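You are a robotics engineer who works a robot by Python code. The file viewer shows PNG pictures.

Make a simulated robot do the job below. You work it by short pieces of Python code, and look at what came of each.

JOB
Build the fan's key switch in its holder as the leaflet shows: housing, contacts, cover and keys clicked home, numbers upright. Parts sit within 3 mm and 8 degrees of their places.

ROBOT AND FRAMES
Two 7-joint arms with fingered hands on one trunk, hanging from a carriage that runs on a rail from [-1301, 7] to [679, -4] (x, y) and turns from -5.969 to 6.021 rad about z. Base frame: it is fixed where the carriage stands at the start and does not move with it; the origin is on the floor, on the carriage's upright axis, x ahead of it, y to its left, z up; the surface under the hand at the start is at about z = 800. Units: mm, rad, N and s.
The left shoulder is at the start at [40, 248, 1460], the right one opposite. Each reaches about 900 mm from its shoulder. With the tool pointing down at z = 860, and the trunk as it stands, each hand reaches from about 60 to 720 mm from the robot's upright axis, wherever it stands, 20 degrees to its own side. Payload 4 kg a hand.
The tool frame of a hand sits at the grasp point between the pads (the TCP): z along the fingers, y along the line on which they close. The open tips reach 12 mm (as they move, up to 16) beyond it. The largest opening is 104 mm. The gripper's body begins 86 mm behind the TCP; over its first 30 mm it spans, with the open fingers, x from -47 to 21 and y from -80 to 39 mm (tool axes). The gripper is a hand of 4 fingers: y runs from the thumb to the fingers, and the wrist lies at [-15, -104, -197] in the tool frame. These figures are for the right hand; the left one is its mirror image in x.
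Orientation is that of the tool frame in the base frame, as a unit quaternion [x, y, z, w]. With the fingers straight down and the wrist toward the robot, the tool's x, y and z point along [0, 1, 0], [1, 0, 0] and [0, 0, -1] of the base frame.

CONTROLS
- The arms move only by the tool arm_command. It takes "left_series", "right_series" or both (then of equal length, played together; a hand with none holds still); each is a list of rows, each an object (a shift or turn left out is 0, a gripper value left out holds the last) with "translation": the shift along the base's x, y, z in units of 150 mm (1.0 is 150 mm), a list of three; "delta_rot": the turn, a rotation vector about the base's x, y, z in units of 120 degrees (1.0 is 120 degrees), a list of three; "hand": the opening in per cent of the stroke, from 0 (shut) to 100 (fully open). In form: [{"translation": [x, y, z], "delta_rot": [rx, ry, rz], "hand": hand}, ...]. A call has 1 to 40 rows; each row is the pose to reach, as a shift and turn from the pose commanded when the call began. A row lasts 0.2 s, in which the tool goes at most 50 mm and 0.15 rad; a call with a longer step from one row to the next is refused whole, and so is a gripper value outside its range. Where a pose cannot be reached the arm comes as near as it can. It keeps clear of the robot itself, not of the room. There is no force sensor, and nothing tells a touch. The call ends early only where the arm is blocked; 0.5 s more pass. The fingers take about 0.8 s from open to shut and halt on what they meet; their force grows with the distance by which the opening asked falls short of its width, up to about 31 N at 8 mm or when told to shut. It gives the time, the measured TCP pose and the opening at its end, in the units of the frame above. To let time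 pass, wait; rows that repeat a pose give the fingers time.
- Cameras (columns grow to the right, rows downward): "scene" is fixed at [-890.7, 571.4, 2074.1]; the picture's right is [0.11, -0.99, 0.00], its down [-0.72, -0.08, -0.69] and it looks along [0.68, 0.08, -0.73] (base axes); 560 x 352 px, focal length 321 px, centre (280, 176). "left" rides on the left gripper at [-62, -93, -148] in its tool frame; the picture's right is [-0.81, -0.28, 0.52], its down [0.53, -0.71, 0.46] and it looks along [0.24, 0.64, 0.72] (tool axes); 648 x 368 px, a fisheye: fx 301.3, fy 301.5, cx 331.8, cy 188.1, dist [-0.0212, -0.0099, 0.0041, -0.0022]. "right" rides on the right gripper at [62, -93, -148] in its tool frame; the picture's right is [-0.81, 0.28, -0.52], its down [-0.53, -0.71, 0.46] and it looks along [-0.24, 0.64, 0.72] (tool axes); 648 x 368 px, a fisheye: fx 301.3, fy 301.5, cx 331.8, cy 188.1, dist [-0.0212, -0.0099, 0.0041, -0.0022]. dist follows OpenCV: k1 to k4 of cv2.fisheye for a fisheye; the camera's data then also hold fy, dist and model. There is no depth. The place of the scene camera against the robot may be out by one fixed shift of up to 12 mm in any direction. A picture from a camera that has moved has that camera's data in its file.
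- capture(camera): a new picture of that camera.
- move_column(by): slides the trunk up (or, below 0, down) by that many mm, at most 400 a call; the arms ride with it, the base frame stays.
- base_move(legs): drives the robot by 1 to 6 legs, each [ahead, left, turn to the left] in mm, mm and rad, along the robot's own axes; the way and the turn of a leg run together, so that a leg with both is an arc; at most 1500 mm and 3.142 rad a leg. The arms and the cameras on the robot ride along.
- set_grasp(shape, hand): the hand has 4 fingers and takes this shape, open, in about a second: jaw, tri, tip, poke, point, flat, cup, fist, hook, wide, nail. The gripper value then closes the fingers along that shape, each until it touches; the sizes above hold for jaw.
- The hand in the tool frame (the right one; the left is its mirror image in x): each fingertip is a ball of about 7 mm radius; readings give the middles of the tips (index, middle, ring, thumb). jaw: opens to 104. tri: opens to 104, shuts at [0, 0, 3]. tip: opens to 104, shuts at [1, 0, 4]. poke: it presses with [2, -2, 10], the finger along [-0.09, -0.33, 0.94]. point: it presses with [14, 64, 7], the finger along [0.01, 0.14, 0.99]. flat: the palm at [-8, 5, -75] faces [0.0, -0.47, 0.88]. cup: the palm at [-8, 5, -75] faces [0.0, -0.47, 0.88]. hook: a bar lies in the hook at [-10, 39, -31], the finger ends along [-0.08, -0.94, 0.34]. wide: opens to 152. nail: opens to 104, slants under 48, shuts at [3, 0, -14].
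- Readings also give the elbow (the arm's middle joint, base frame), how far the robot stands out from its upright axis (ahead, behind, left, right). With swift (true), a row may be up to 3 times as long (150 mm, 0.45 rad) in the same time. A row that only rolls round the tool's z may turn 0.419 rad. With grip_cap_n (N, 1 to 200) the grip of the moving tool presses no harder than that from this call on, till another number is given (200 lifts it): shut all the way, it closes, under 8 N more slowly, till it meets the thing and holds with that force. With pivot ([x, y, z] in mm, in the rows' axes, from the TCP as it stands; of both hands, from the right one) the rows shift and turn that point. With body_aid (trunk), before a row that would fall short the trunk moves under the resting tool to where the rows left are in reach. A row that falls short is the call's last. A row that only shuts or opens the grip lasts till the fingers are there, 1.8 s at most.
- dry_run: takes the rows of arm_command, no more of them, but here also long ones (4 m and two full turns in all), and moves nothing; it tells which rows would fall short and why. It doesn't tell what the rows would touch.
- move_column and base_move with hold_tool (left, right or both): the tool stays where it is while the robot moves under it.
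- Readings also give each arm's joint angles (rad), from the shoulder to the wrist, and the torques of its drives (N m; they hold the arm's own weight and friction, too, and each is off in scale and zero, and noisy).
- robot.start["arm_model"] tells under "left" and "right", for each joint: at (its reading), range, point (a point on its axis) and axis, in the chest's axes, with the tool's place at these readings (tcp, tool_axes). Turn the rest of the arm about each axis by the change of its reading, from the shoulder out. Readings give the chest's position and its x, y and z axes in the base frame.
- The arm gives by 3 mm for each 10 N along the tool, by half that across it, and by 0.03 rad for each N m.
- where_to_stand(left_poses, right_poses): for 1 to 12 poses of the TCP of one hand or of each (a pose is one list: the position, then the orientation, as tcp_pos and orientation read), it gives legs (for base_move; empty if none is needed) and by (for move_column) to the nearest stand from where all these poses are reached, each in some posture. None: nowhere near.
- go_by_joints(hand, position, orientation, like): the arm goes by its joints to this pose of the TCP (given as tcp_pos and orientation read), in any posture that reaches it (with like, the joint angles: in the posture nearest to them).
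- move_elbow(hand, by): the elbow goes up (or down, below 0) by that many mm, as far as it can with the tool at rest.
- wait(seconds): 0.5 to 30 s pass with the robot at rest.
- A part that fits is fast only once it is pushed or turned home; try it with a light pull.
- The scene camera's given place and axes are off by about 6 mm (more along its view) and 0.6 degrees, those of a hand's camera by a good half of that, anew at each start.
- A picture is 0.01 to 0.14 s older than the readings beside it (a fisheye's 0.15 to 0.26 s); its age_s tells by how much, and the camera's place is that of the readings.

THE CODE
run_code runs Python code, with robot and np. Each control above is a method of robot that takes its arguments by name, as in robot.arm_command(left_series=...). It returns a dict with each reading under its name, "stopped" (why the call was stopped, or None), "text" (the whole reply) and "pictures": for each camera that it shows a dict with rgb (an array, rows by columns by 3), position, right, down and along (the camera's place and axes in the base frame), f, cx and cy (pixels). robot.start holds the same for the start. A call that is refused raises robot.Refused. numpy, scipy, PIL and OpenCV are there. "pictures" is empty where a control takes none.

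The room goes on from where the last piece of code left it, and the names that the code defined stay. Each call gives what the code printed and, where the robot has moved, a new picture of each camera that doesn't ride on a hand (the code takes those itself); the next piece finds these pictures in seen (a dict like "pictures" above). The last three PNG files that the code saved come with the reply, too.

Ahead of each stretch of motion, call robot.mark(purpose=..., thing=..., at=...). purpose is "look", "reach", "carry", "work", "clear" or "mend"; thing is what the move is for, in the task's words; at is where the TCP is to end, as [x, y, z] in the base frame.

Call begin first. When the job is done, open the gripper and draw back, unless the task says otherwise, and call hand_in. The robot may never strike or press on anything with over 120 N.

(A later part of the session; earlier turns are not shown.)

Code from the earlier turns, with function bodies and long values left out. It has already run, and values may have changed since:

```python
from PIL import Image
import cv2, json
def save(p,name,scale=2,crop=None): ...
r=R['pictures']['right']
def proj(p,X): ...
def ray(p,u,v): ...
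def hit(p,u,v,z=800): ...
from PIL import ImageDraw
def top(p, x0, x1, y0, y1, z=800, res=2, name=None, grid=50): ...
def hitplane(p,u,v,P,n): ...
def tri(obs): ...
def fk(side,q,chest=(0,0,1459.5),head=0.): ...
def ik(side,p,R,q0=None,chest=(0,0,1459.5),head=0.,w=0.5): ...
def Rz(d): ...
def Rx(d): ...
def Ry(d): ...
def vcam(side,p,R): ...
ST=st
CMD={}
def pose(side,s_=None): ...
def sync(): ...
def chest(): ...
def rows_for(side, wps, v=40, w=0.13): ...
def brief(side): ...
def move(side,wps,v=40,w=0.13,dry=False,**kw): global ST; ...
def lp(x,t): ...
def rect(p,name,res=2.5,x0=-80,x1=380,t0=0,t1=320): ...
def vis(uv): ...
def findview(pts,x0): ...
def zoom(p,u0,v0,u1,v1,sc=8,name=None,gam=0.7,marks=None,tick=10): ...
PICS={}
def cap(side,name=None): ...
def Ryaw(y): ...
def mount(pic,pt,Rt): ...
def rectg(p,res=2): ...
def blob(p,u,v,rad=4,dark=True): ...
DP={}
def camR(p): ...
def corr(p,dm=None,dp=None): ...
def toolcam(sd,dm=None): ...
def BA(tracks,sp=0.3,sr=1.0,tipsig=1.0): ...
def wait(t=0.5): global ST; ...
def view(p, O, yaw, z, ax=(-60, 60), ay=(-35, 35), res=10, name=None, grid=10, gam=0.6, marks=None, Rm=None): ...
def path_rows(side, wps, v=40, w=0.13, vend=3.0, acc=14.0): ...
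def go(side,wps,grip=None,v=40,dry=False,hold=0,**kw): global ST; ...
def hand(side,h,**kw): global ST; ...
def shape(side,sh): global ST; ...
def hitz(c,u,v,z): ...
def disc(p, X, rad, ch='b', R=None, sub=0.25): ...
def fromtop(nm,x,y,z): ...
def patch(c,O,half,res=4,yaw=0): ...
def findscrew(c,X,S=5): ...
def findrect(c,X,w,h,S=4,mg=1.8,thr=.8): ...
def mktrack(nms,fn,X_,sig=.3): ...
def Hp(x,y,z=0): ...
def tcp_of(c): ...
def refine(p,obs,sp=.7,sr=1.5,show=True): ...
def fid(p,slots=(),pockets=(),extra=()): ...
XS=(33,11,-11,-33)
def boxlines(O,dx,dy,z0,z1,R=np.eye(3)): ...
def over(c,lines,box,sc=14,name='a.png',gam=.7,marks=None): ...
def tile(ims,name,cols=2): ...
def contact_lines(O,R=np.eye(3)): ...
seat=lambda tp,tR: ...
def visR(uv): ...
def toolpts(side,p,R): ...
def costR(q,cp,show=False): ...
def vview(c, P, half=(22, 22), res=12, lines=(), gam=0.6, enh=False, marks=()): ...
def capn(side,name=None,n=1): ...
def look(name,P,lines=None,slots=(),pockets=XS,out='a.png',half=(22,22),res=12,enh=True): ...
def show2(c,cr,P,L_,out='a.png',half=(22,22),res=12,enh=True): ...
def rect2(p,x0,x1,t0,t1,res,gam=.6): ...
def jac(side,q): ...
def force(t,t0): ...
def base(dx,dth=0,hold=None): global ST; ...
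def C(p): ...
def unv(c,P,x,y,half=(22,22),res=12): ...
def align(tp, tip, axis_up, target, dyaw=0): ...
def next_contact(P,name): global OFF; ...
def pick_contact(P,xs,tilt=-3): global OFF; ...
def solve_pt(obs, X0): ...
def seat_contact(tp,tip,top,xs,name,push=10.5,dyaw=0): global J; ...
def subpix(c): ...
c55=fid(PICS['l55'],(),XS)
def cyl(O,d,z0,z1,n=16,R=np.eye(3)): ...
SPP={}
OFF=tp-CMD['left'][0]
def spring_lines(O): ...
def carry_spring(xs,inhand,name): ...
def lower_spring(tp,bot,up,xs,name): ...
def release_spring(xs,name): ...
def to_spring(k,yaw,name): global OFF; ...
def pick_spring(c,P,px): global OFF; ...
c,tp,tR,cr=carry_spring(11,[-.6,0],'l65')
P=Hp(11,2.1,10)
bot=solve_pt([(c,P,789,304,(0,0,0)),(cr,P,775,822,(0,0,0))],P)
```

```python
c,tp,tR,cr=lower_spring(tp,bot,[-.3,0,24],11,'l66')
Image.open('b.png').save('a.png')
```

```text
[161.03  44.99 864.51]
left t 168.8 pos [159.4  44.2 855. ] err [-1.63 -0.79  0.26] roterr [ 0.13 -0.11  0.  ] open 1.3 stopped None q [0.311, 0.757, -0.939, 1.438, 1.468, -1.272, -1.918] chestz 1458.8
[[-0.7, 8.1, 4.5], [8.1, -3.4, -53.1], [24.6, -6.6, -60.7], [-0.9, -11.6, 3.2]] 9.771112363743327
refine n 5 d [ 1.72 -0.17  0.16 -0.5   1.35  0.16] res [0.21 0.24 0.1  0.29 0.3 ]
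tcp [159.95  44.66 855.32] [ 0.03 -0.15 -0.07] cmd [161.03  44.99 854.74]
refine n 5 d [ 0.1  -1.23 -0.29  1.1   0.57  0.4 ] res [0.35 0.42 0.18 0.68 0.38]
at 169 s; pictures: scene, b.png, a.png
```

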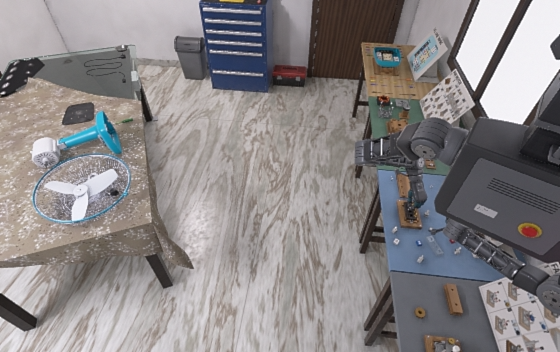

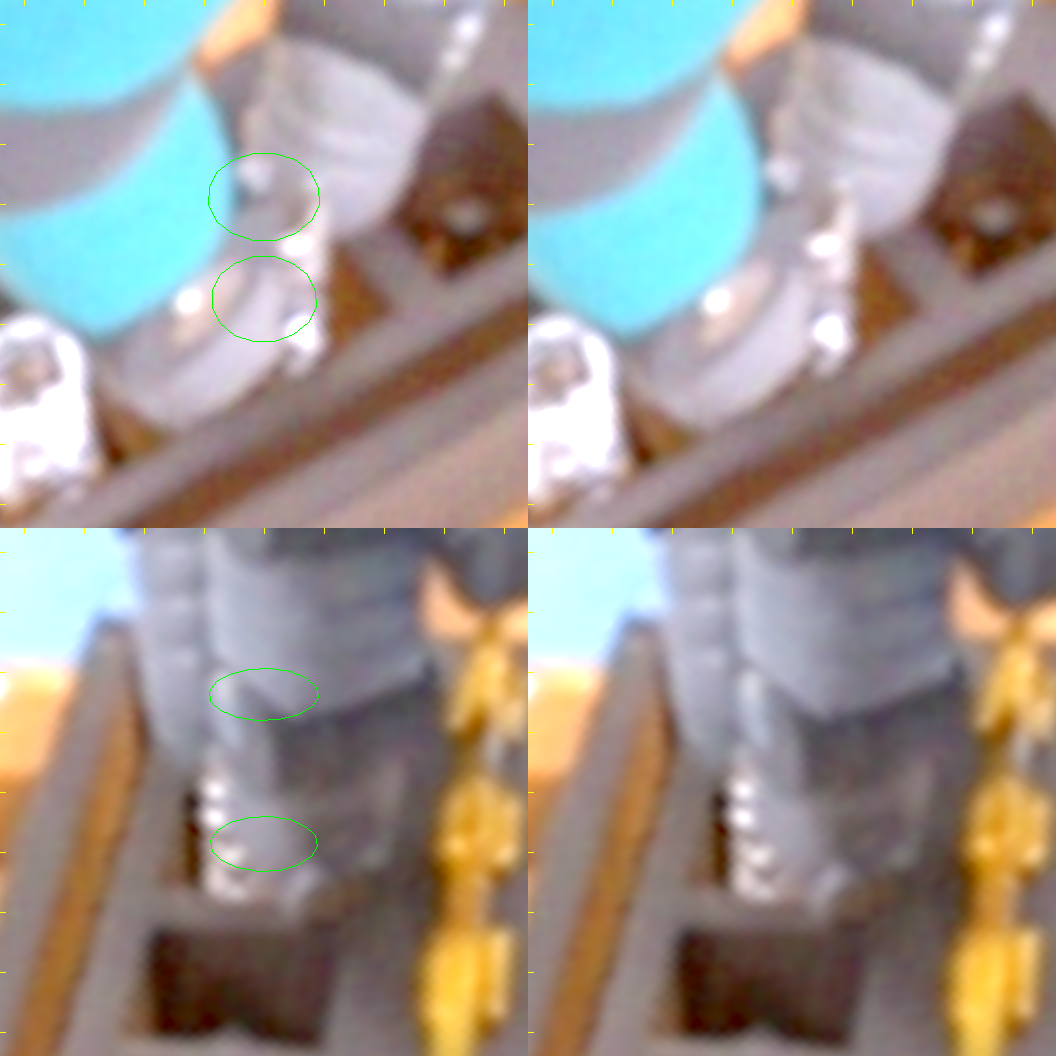

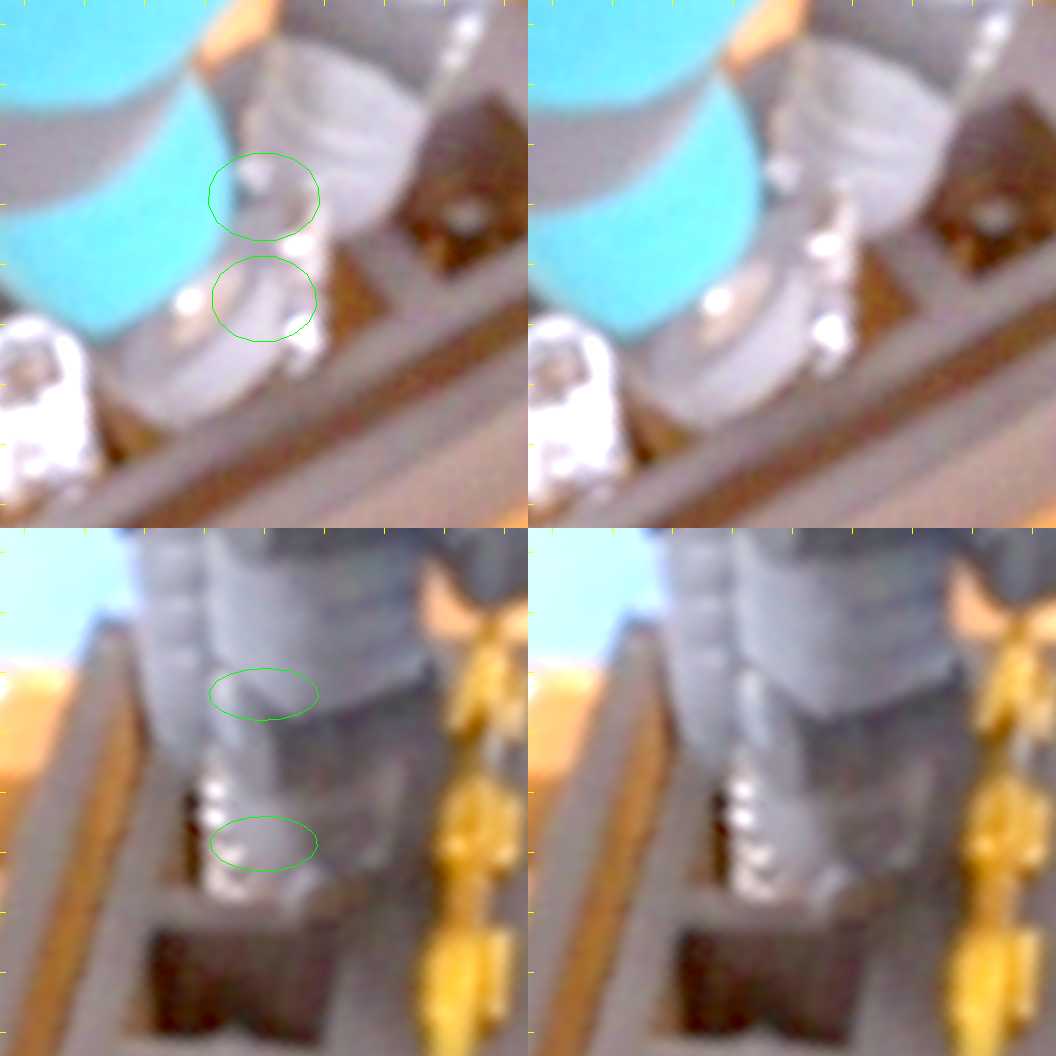

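```python
def release_spring(xs,name):
    robot.mark(purpose='clear',thing='spring',at=(CMD['left'][0]+[0,0,22]).tolist())
    hand('left',11)
    go('left',[(CMD['left'][0]+[0,0,22],None,None,10)],hold=2)
    return look(name,Hp(xs,2.1,3),lambda tp,tR:cyl(Hp(xs,2.1),9,0,0)+cyl(Hp(xs,2.1),9,7,7),(),[x for x in XS if x<xs],out='b.png',enh=False)
c,tp,tR,cr=release_spring(11,'l67')
c,P=to_spring('B',-92,'l68')
```

```text
left t 170.1 pos [158.7  44.  854.8] err [-2.33 -0.99  0.06] roterr [0.09 0.05 0.  ] open 10.9 stopped None q [0.311, 0.757, -0.939, 1.44, 1.468, -1.272, -1.916] chestz 1458.8
[[-1.3, 13.2, 5.1], [8.1, -3.4, -53.1], [24.6, -6.6, -60.7], [-1.9, -15.4, 3.5]]
left t 171.6 pos [158.1  46.3 878.7] err [-2.93  1.31  1.96] roterr [ 0.13 -0.11  0.  ] open 10.8 stopped None q [0.309, 0.799, -0.923, 1.522, 1.477, -1.293, -1.869] chestz 1458.8
refine n 6 d [ 1.08  0.46 -0.51 -0.75  1.31  0.64] res [0.22 0.24 0.1  0.12 0.12 0.25]
tcp [159.67  44.99 878.18] [ 0.01 -0.22 -0.01] cmd [161.03  44.99 876.74]
refine n 5 d [ 0.1  -1.3  -0.27  1.19  0.61  0.34] res [0.32 0.46 0.16 0.6  0.38]
left t 175.0 pos [384.3  96.8 846. ] err [-2.82 -0.36  0.  ] roterr [0.35 0.22 0.05] open 22.2 stopped None q [0.408, 0.686, -0.635, 0.873, 1.676, -0.944, -1.578] chestz 1459.1
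refine n 2 d [ 0.04 -0.69 -0.37  0.59  0.18 -0.47] res [0.06 0.05]
[384.14  95.99 848.07] [-2.98 -1.17  2.07]
at 175 s; pictures: scene, b.png, a.png
```

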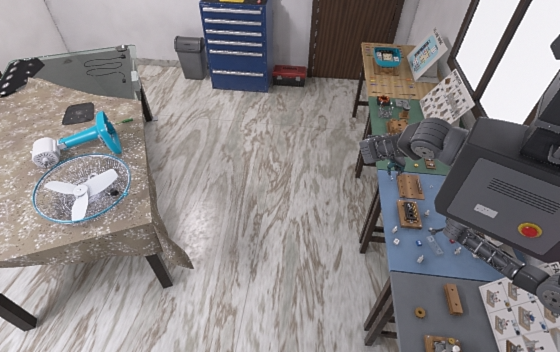

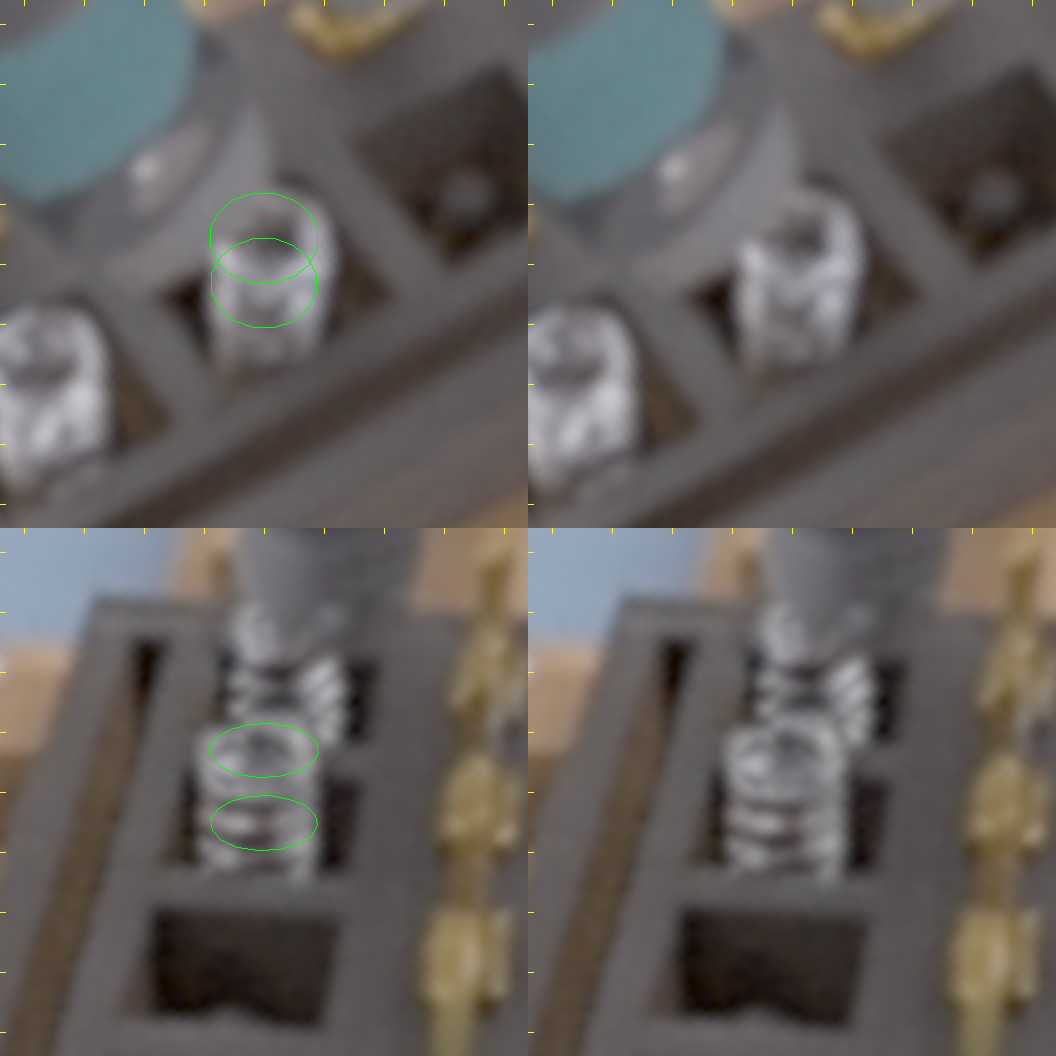

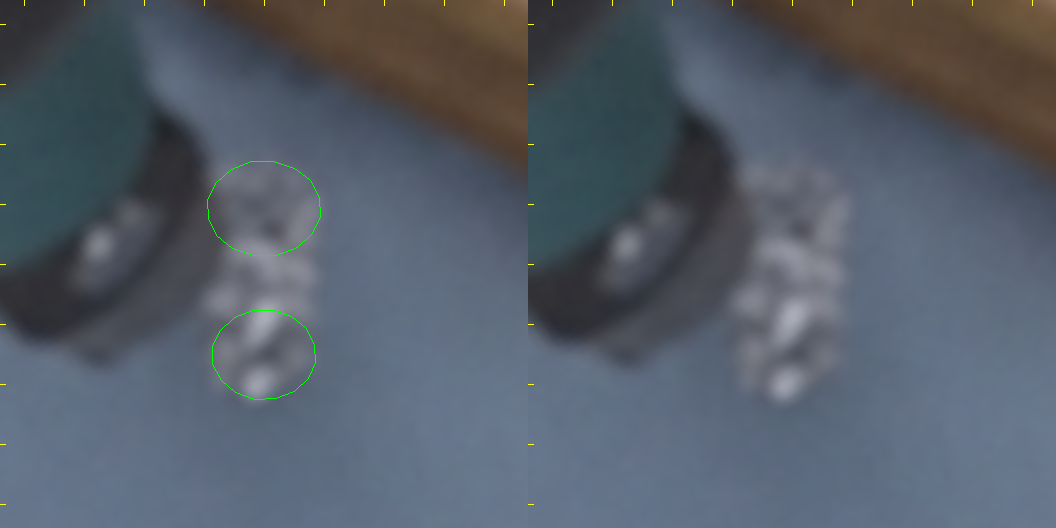

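```python
OFF=OFF+[.3,-.4,-1]
pick_spring(c,P,(790,283))
c,tp,tR,cr=carry_spring(-11,[-.6,-1.5],'l69')
P=Hp(-11,2.1,10); show2(c,cr,P,cyl(tp+tR@[-.6,-1.5,0],9.5,0,-24),'b.png',enh=False)
```

```text
[385.27  96.26 812.  ]
left t 177.3 pos [386.2  97.2 825.6] err [-2.35 -0.61  1.67] roterr [0.35 0.22 0.05] open 0.0 stopped None q [0.45, 0.613, -0.625, 0.716, 1.682, -0.951, -1.682] chestz 1459.1
[[-0.4, 5.9, 4.0], [8.4, -3.3, -51.9], [24.7, -7.6, -58.7], [0.3, -15.4, 4.1]]
left t 181.4 pos [136.4  44.  871.6] err [-2.07 -1.94  0.6 ] roterr [0.16 0.03 0.  ] open 0.0 stopped None q [0.283, 0.813, -0.958, 1.573, 1.449, -1.239, -1.831] chestz 1458.8
[[-0.4, 5.9, 4.0], [8.0, -3.2, -53.5], [25.3, -5.3, -60.0], [0.3, -15.4, 4.1]]
refine n 2 d [ 0.68  0.04  0.05 -0.1   0.64  0.15] res [0.1  0.09]
tcp [137.34  44.2  871.5 ] [ 0.24  0.02 -0.03] cmd [138.47  45.94 871.  ]
refine n 4 d [ 0.23 -1.27 -0.17  0.89  0.55  0.7 ] res [0.14 0.32 0.12 0.51]
at 181 s; pictures: scene, b.png
```

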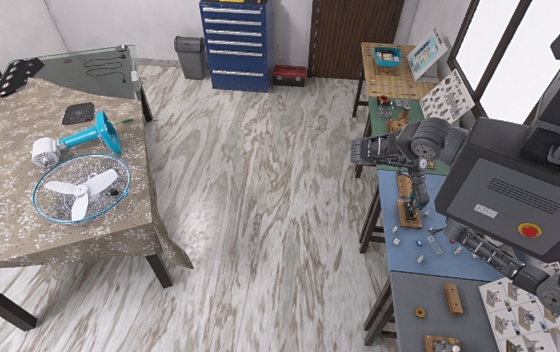

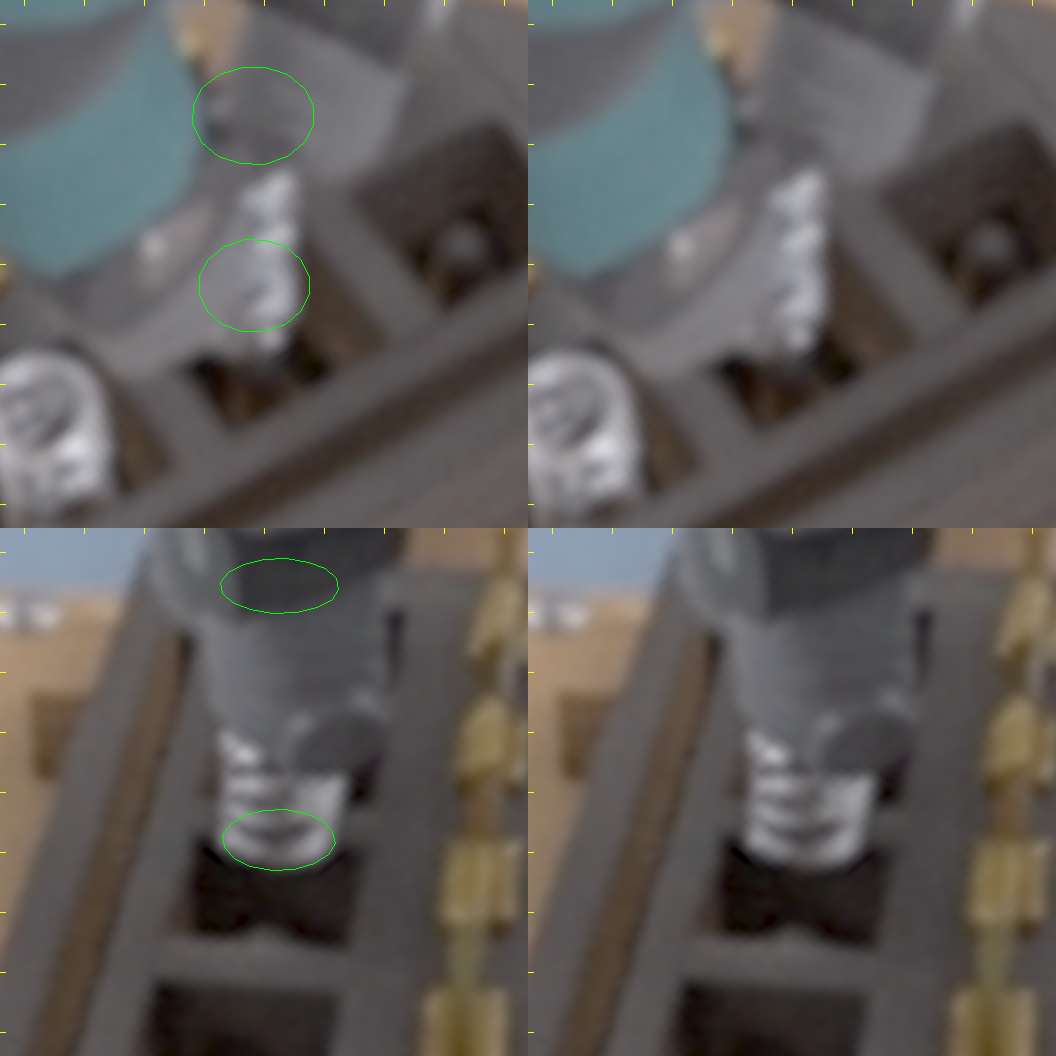

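```python
bot=solve_pt([(c,P,769,301,(0,0,0)),(cr,P,805,840,(0,0,0))],P)
show2(c,cr,P,cyl(bot,9.5,0,24)+boxlines(Hp(-11,2.1),16.2,15.2,0,0)+boxlines(Hp(-33,2.1),16.2,15.2,0,0)+cyl(Hp(-33,2.1),4.5,-5.3,-5.3),'a.png',enh=False)
```

```text
pt [139.96  45.58 846.53] res [ 0.08 -0.03  0.1   0.04]
at 181 s; pictures: a.png
```

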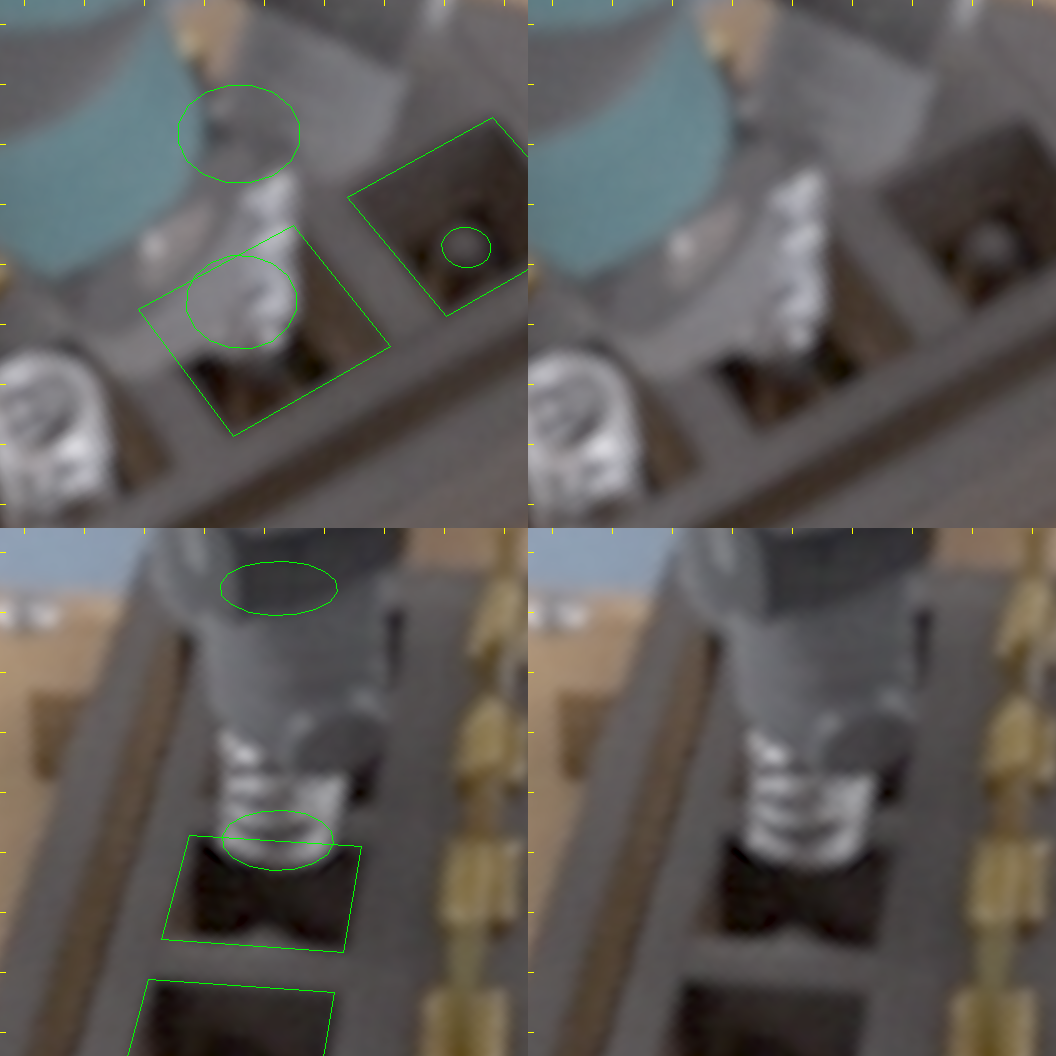

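```python
c,tp,tR,cr=lower_spring(tp,bot,[0,0,24],-11,'l70')
```

```text
[136.83  46.93 866.67]
left t 183.1 pos [134.6  45.  856.8] err [-2.23 -1.93  1.13] roterr [0.16 0.03 0.16] open 0.0 stopped None q [0.276, 0.791, -0.963, 1.525, 1.443, -1.225, -1.861] chestz 1458.8
[[-0.4, 5.9, 4.0], [8.0, -3.2, -53.5], [25.3, -5.3, -60.0], [0.3, -15.4, 4.1]] 11
refine n 1 d [ 2.44 -1.63 -0.35  1.16  1.45 -0.21] res [0.12]
tcp [135.71  45.9  856.3 ] [ 0.13  0.08 -0.16] cmd [136.83  46.93 855.67]
refine n 4 d [ 0.26 -1.17 -0.37 -0.    0.82  0.96] res [0.32 0.24 0.05 0.7 ]
at 183 s; pictures: scene, b.png
```

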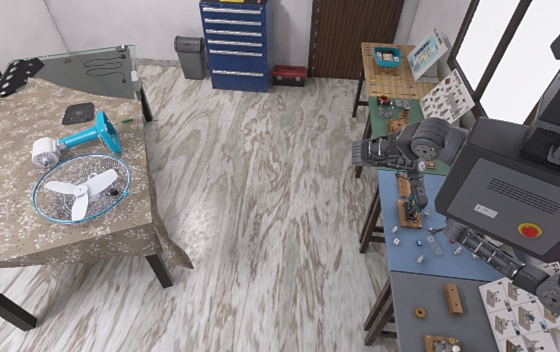

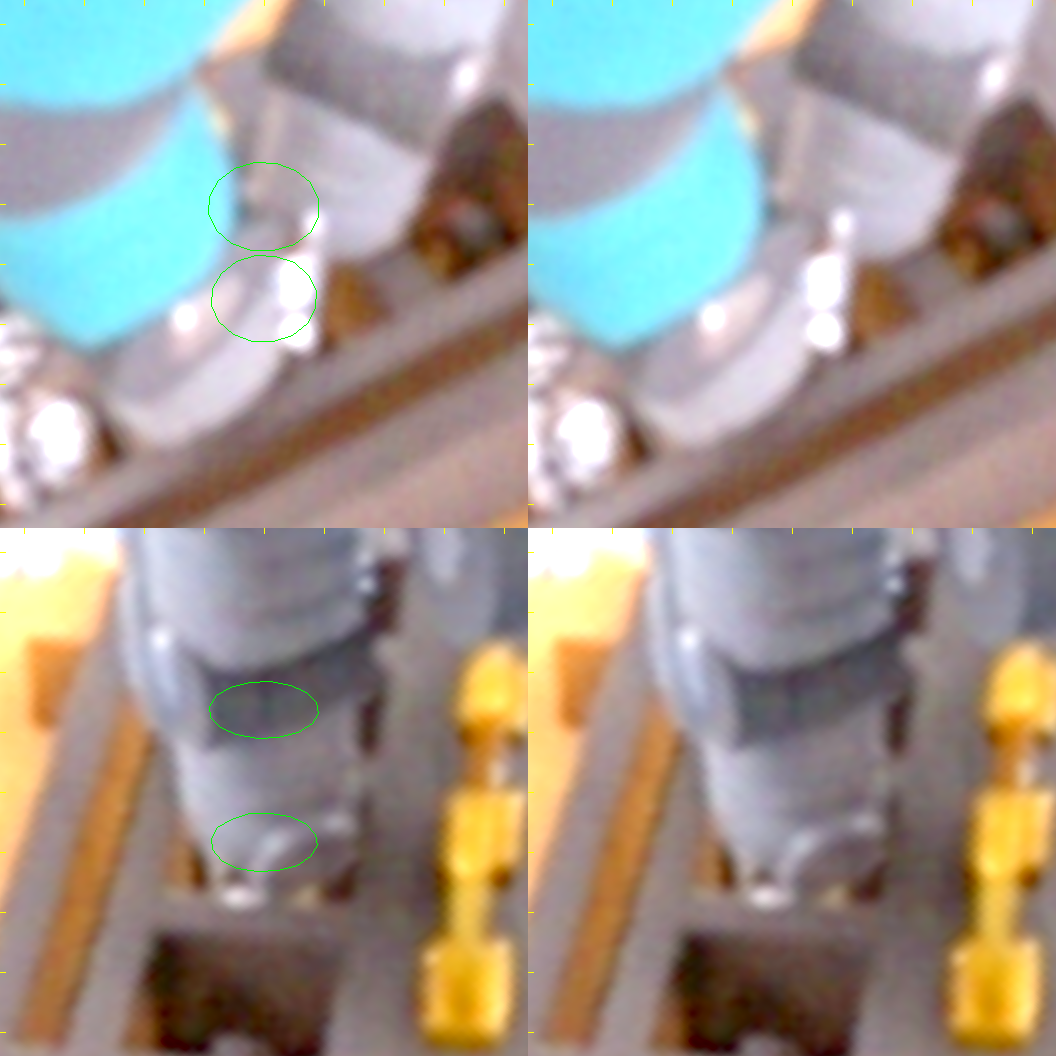

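```python
def release_spring(xs,name,h=13):
    robot.mark(purpose='clear',thing='spring',at=(CMD['left'][0]+[0,0,22]).tolist())
    hand('left',h)
    go('left',[(CMD['left'][0]+[0,0,22],None,None,10)],hold=2)
    return look(name,Hp(xs,2.1,3),lambda tp,tR:cyl(Hp(xs,2.1),9,0,0)+cyl(Hp(xs,2.1),9,7,7),(),[x for x in XS if x<xs],out='b.png',enh=False)
c,tp,tR,cr=release_spring(-11,'l71')
```

```text
left t 184.4 pos [134.9  45.1 856.8] err [-1.93 -1.83  1.13] roterr [0.16 0.03 0.16] open 12.3 stopped None q [0.276, 0.791, -0.963, 1.525, 1.443, -1.223, -1.861] chestz 1458.8
[[-0.8, 14.0, 5.5], [8.6, -2.9, -47.9], [25.7, -6.8, -55.4], [-0.2, -14.6, 4.2]]
left t 185.6 pos [135.   46.9 879.4] err [-1.83 -0.03  1.73] roterr [0.16 0.03 0.16] open 12.4 stopped None q [0.278, 0.831, -0.949, 1.602, 1.452, -1.244, -1.815] chestz 1458.8
refine n 2 d [ 1.02 -0.36  0.15  0.3   0.83  0.02] res [0.1  0.12]
tcp [135.89  45.98 878.23] [0.17 0.01 0.04] cmd [136.83  46.93 877.67]
refine n 4 d [ 0.1  -1.33 -0.32  0.89  0.54  0.9 ] res [0.19 0.37 0.13 0.56]
at 186 s; pictures: scene, b.png
```

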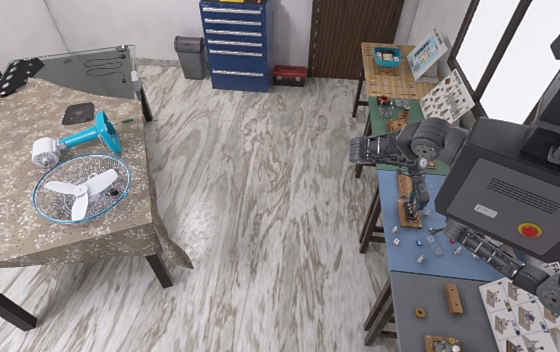

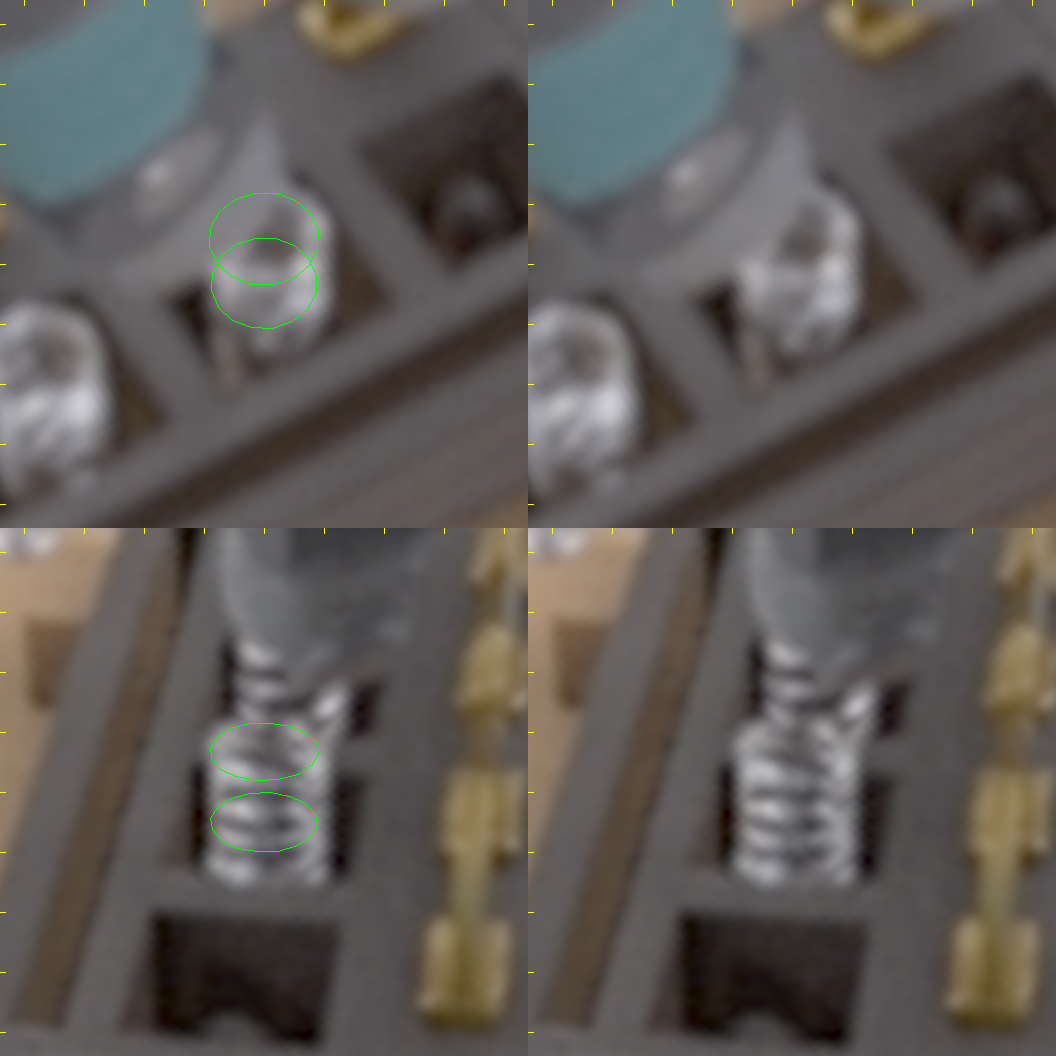

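```python
c,P=to_spring('D',-85,'l72'); save(PICS['l72'],'l.png')
```

```text
left t 189.1 pos [ 346.6 -102.6  846.9] err [-2.21 -2.22  0.9 ] roterr [ 0.    0.   -0.19] open 21.9 stopped None q [0.511, 0.415, -0.768, 0.925, 1.307, -0.733, -1.058] chestz 1458.9
refine n 1 d [ 0.06  0.81 -0.6  -0.49  0.38  0.43] res [0.06]
[ 346.75 -101.52  847.85] [-2.06 -1.14  1.85]
at 189 s; pictures: scene, a.png, l.png
```

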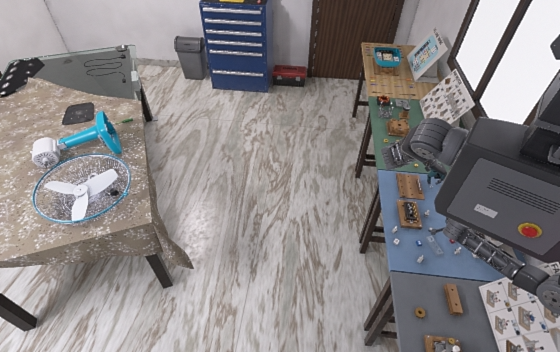

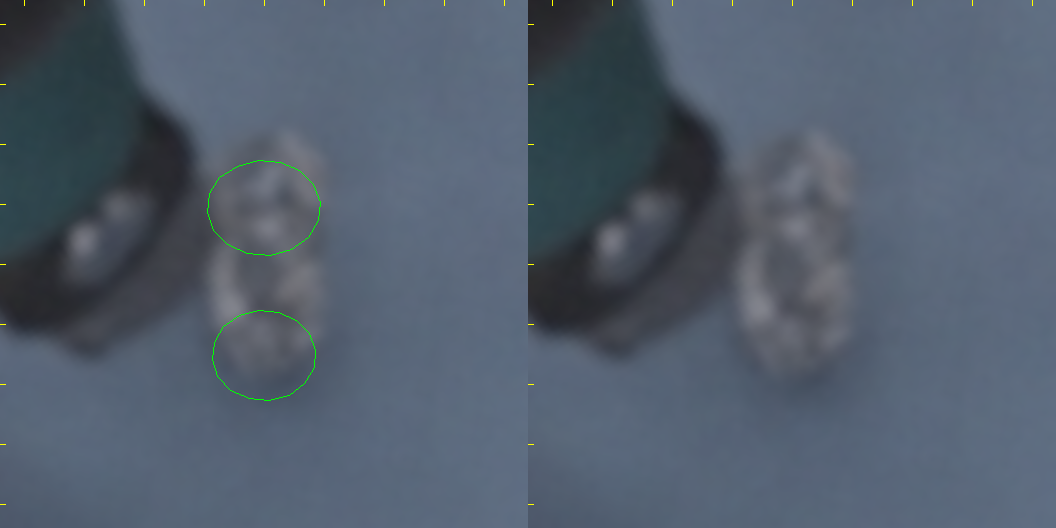

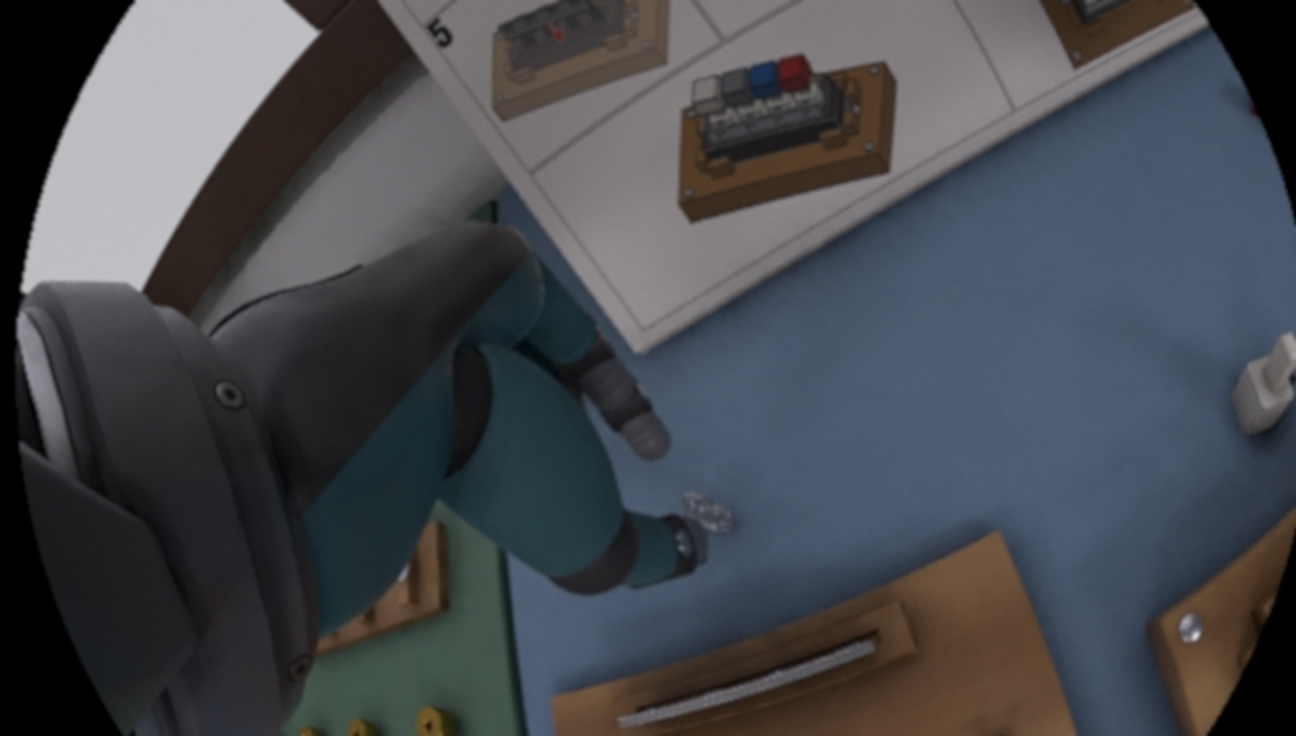

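```python
OFF=OFF+[.3,-.4,-.7]
pick_spring(c,P,(795,255))
c,tp,tR,cr=carry_spring(-33,[-.6,-1.5],'l73')
P=Hp(-33,2.1,10); show2(c,cr,P,cyl(tp+tR@[-.6,-1.5,0],9.5,0,-24)+boxlines(Hp(-33,2.1),16.2,15.2,0,0),'b.png',enh=False)
```

```text
[ 348.4  -103.71  812.  ]
left t 191.5 pos [ 349.8 -101.7  824.1] err [-0.96  0.41  0.25] roterr [ 0.    0.   -0.19] open 4.1 stopped None q [0.536, 0.344, -0.745, 0.77, 1.358, -0.714, -1.19] chestz 1458.9
[[-2.0, 8.3, 4.7], [9.1, -3.0, -51.8], [24.8, -7.5, -58.3], [-0.7, -11.4, 2.9]]
left t 195.8 pos [115.6  45.5 872.5] err [-0.87 -0.59  1.5 ] roterr [-0.06 -0.1   0.1 ] open 3.2 stopped None q [0.255, 0.838, -0.979, 1.635, 1.433, -1.199, -1.792] chestz 1459.0
[[-2.5, 8.6, 3.8], [9.7, -3.5, -53.9], [25.0, -5.8, -61.1], [-0.7, -11.4, 2.9]]
refine n 1 d [ 0.3   0.07 -0.08 -0.07  0.32 -0.  ] res [0.03]
tcp [115.69  45.32 872.49] [ 0.03 -0.01  0.11] cmd [116.47  46.09 871.  ]
refine n 3 d [ 0.3  -1.04 -0.01  0.65  0.65  1.09] res [0.12 0.09 0.13]
at 196 s; pictures: scene, b.png
```

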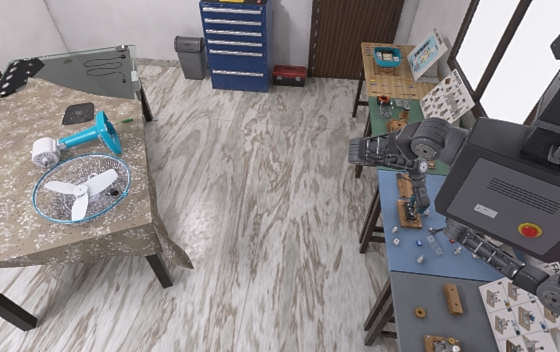

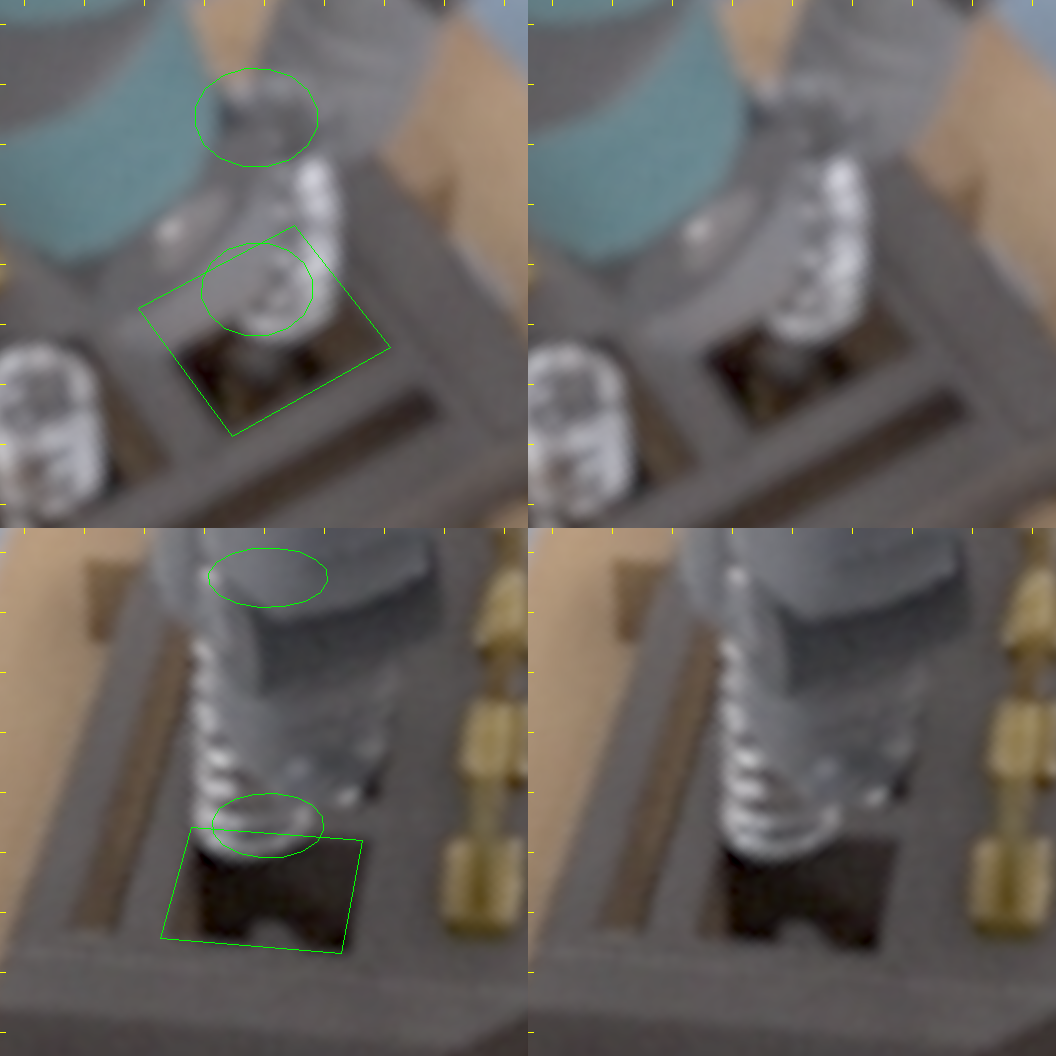

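```python
bot=solve_pt([(c,P,810,287,(0,0,0)),(cr,P,776,829,(0,0,0))],P)
c,tp,tR,cr=lower_spring(tp,bot,[0,0,24],-33,'l74')
```

```text
pt [115.18  47.86 849.14] res [ 0.08 -0.03  0.09  0.03]
[117.6   44.97 864.06]
left t 197.5 pos [115.7  44.6 854.9] err [-1.9  -0.37  0.39] roterr [-0.06 -0.1   0.1 ] open 3.1 stopped None q [0.257, 0.801, -0.988, 1.573, 1.426, -1.189, -1.826] chestz 1459.0
[[-1.8, 8.4, 5.1], [9.7, -3.5, -53.9], [25.0, -5.8, -61.1], [-0.7, -11.4, 2.9]] 9.547296296184413
refine n 1 d [ 2.97 -0.61 -0.31  0.53  1.42 -0.17] res [0.12]
tcp [116.99  44.17 855.36] [-0.02 -0.02  0.07] cmd [117.6   44.97 854.51]
refine n 2 d [ 0.07 -1.35  0.17  0.38  0.11  0.96] res [0.13 0.1 ]
at 198 s; pictures: scene, b.png
```

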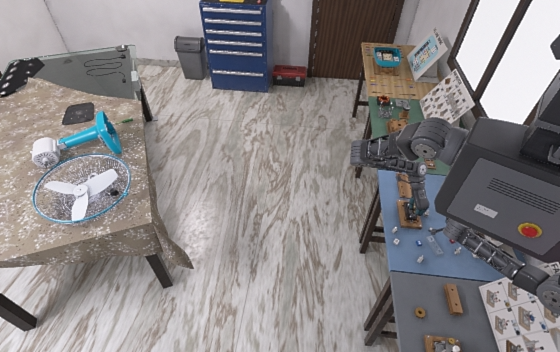

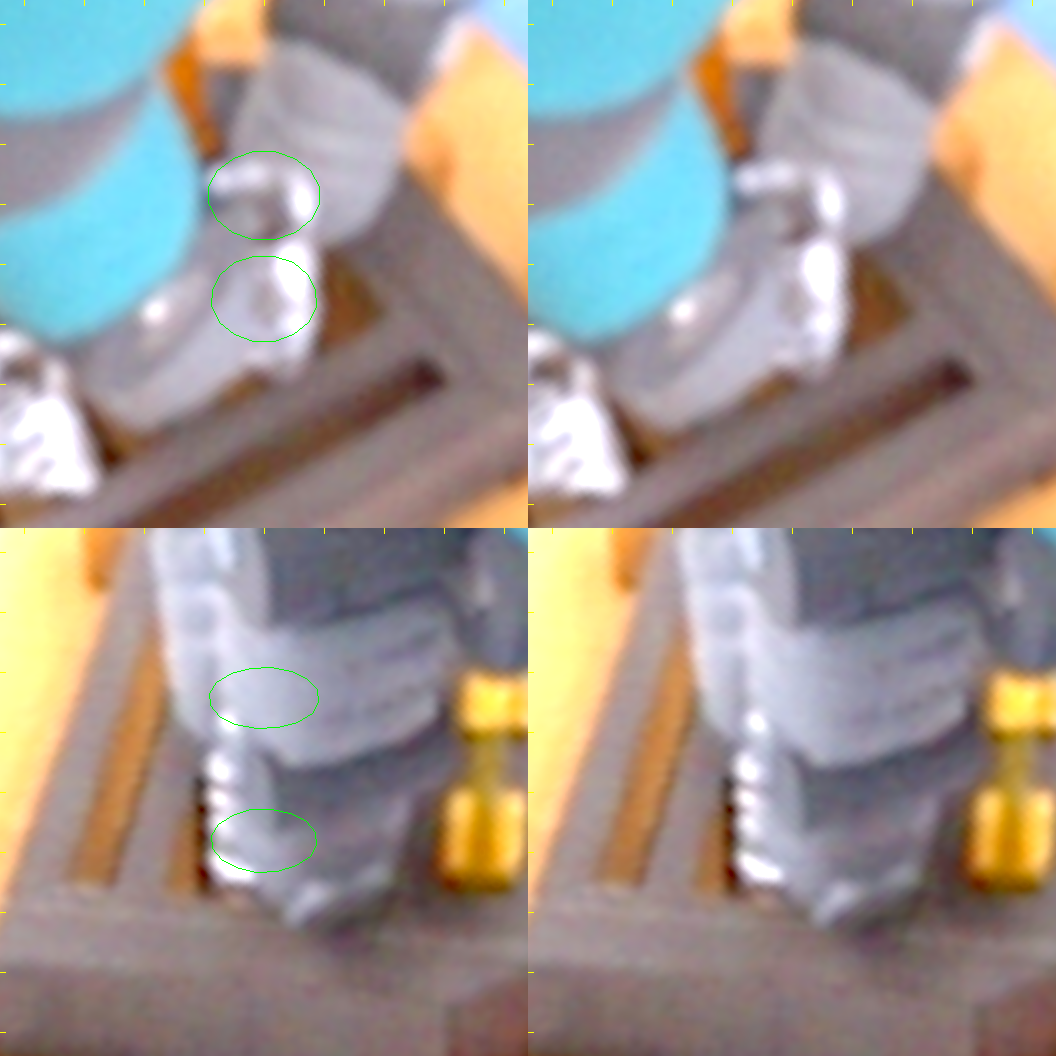

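```python
c,tp,tR,cr=release_spring(-33,'l75',12)
def planeview(c,O,ex,ey,ax,ay,res=10,gam=.6,grid=10,lines=()):
    xs=np.arange(ax[0],ax[1],1/res); ys=np.arange(ay[0],ay[1],1/res); XX,YY=np.meshgrid(xs,ys); ex=np.array(ex,float); ey=np.array(ey,float)
    uv=proj(c,np.array(O)+XX[...,None]*ex+YY[...,None]*ey).astype(np.float32)
    im=np.clip(cv2.remap(c['rgb'].astype(np.float32)/255,uv[...,0],uv[...,1],cv2.INTER_CUBIC),0,1)
    I=Image.fromarray((im**gam*255).astype(np.uint8)); D=ImageDraw.Draw(I)
    for x in np.arange(np.ceil(ax[0]/grid)*grid,ax[1],grid):
        for y in np.arange(np.ceil(ay[0]/grid)*grid,ay[1],grid):
            a,b=(x-ax[0])*res,(y-ay[0])*res; D.line([a-2,b,a+2,b],fill=(255,255,0)); D.line([a,b-2,a,b+2],fill=(255,255,0))
        D.text(((x-ax[0])*res-6,0),'%g'%x,fill=(255,0,0))
    for y in np.arange(np.ceil(ay[0]/grid)*grid,ay[1],grid): D.text((0,(y-ay[0])*res-5),'%g'%y,fill=(255,0,0))
    return I
c68=fid(PICS['l68']); c72=fid(PICS['l72']); c64=fid(PICS['l64'])
tile([planeview(cc,[350,-39,830],[-1,0,0],[0,0,-1],(-55,55),(-14,22)) for cc in (c55,c68,c64)],'a.png',1)
tile([view(cc,[350,-39],0,832,ax=(-55,55),ay=(-12,18)) for cc in (c55,c68,c72,corr(r,dp=DP['r']))],'c.png',1)
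```

```text
left t 198.8 pos [114.3  44.2 854.4] err [-3.3  -0.77 -0.11] roterr [0.  0.  0.1] open 10.8 stopped None q [0.255, 0.803, -0.988, 1.574, 1.426, -1.189, -1.824] chestz 1459.0
[[-1.4, 12.8, 5.0], [9.7, -3.5, -53.9], [25.0, -5.8, -61.1], [-1.3, -14.3, 2.8]]
left t 200.3 pos [116.5  46.7 877.1] err [-1.1   1.73  0.59] roterr [-0.06 -0.1   0.1 ] open 11.6 stopped None q [0.255, 0.843, -0.974, 1.648, 1.435, -1.206, -1.785] chestz 1459.0
refine n 1 d [ 0.93 -0.02 -0.22  0.    0.9  -0.06] res [0.08]
tcp [117.61  45.55 877.15] [ 0.13 -0.08 -0.01] cmd [117.6   44.97 876.51]
refine n 3 d [ 0.32 -1.06 -0.05  0.6   0.47  1.13] res [0.08 0.1  0.12]
refine n 2 d [ 0.04 -0.69 -0.37  0.59  0.18 -0.47] res [0.06 0.05]
refine n 1 d [ 0.06  0.81 -0.6  -0.49  0.38  0.43] res [0.06]
refine n 1 d [ 0.62 -0.26 -0.18  0.32  0.66  0.08] res [0.06]
at 200 s; pictures: scene, b.png, a.png, c.png
```

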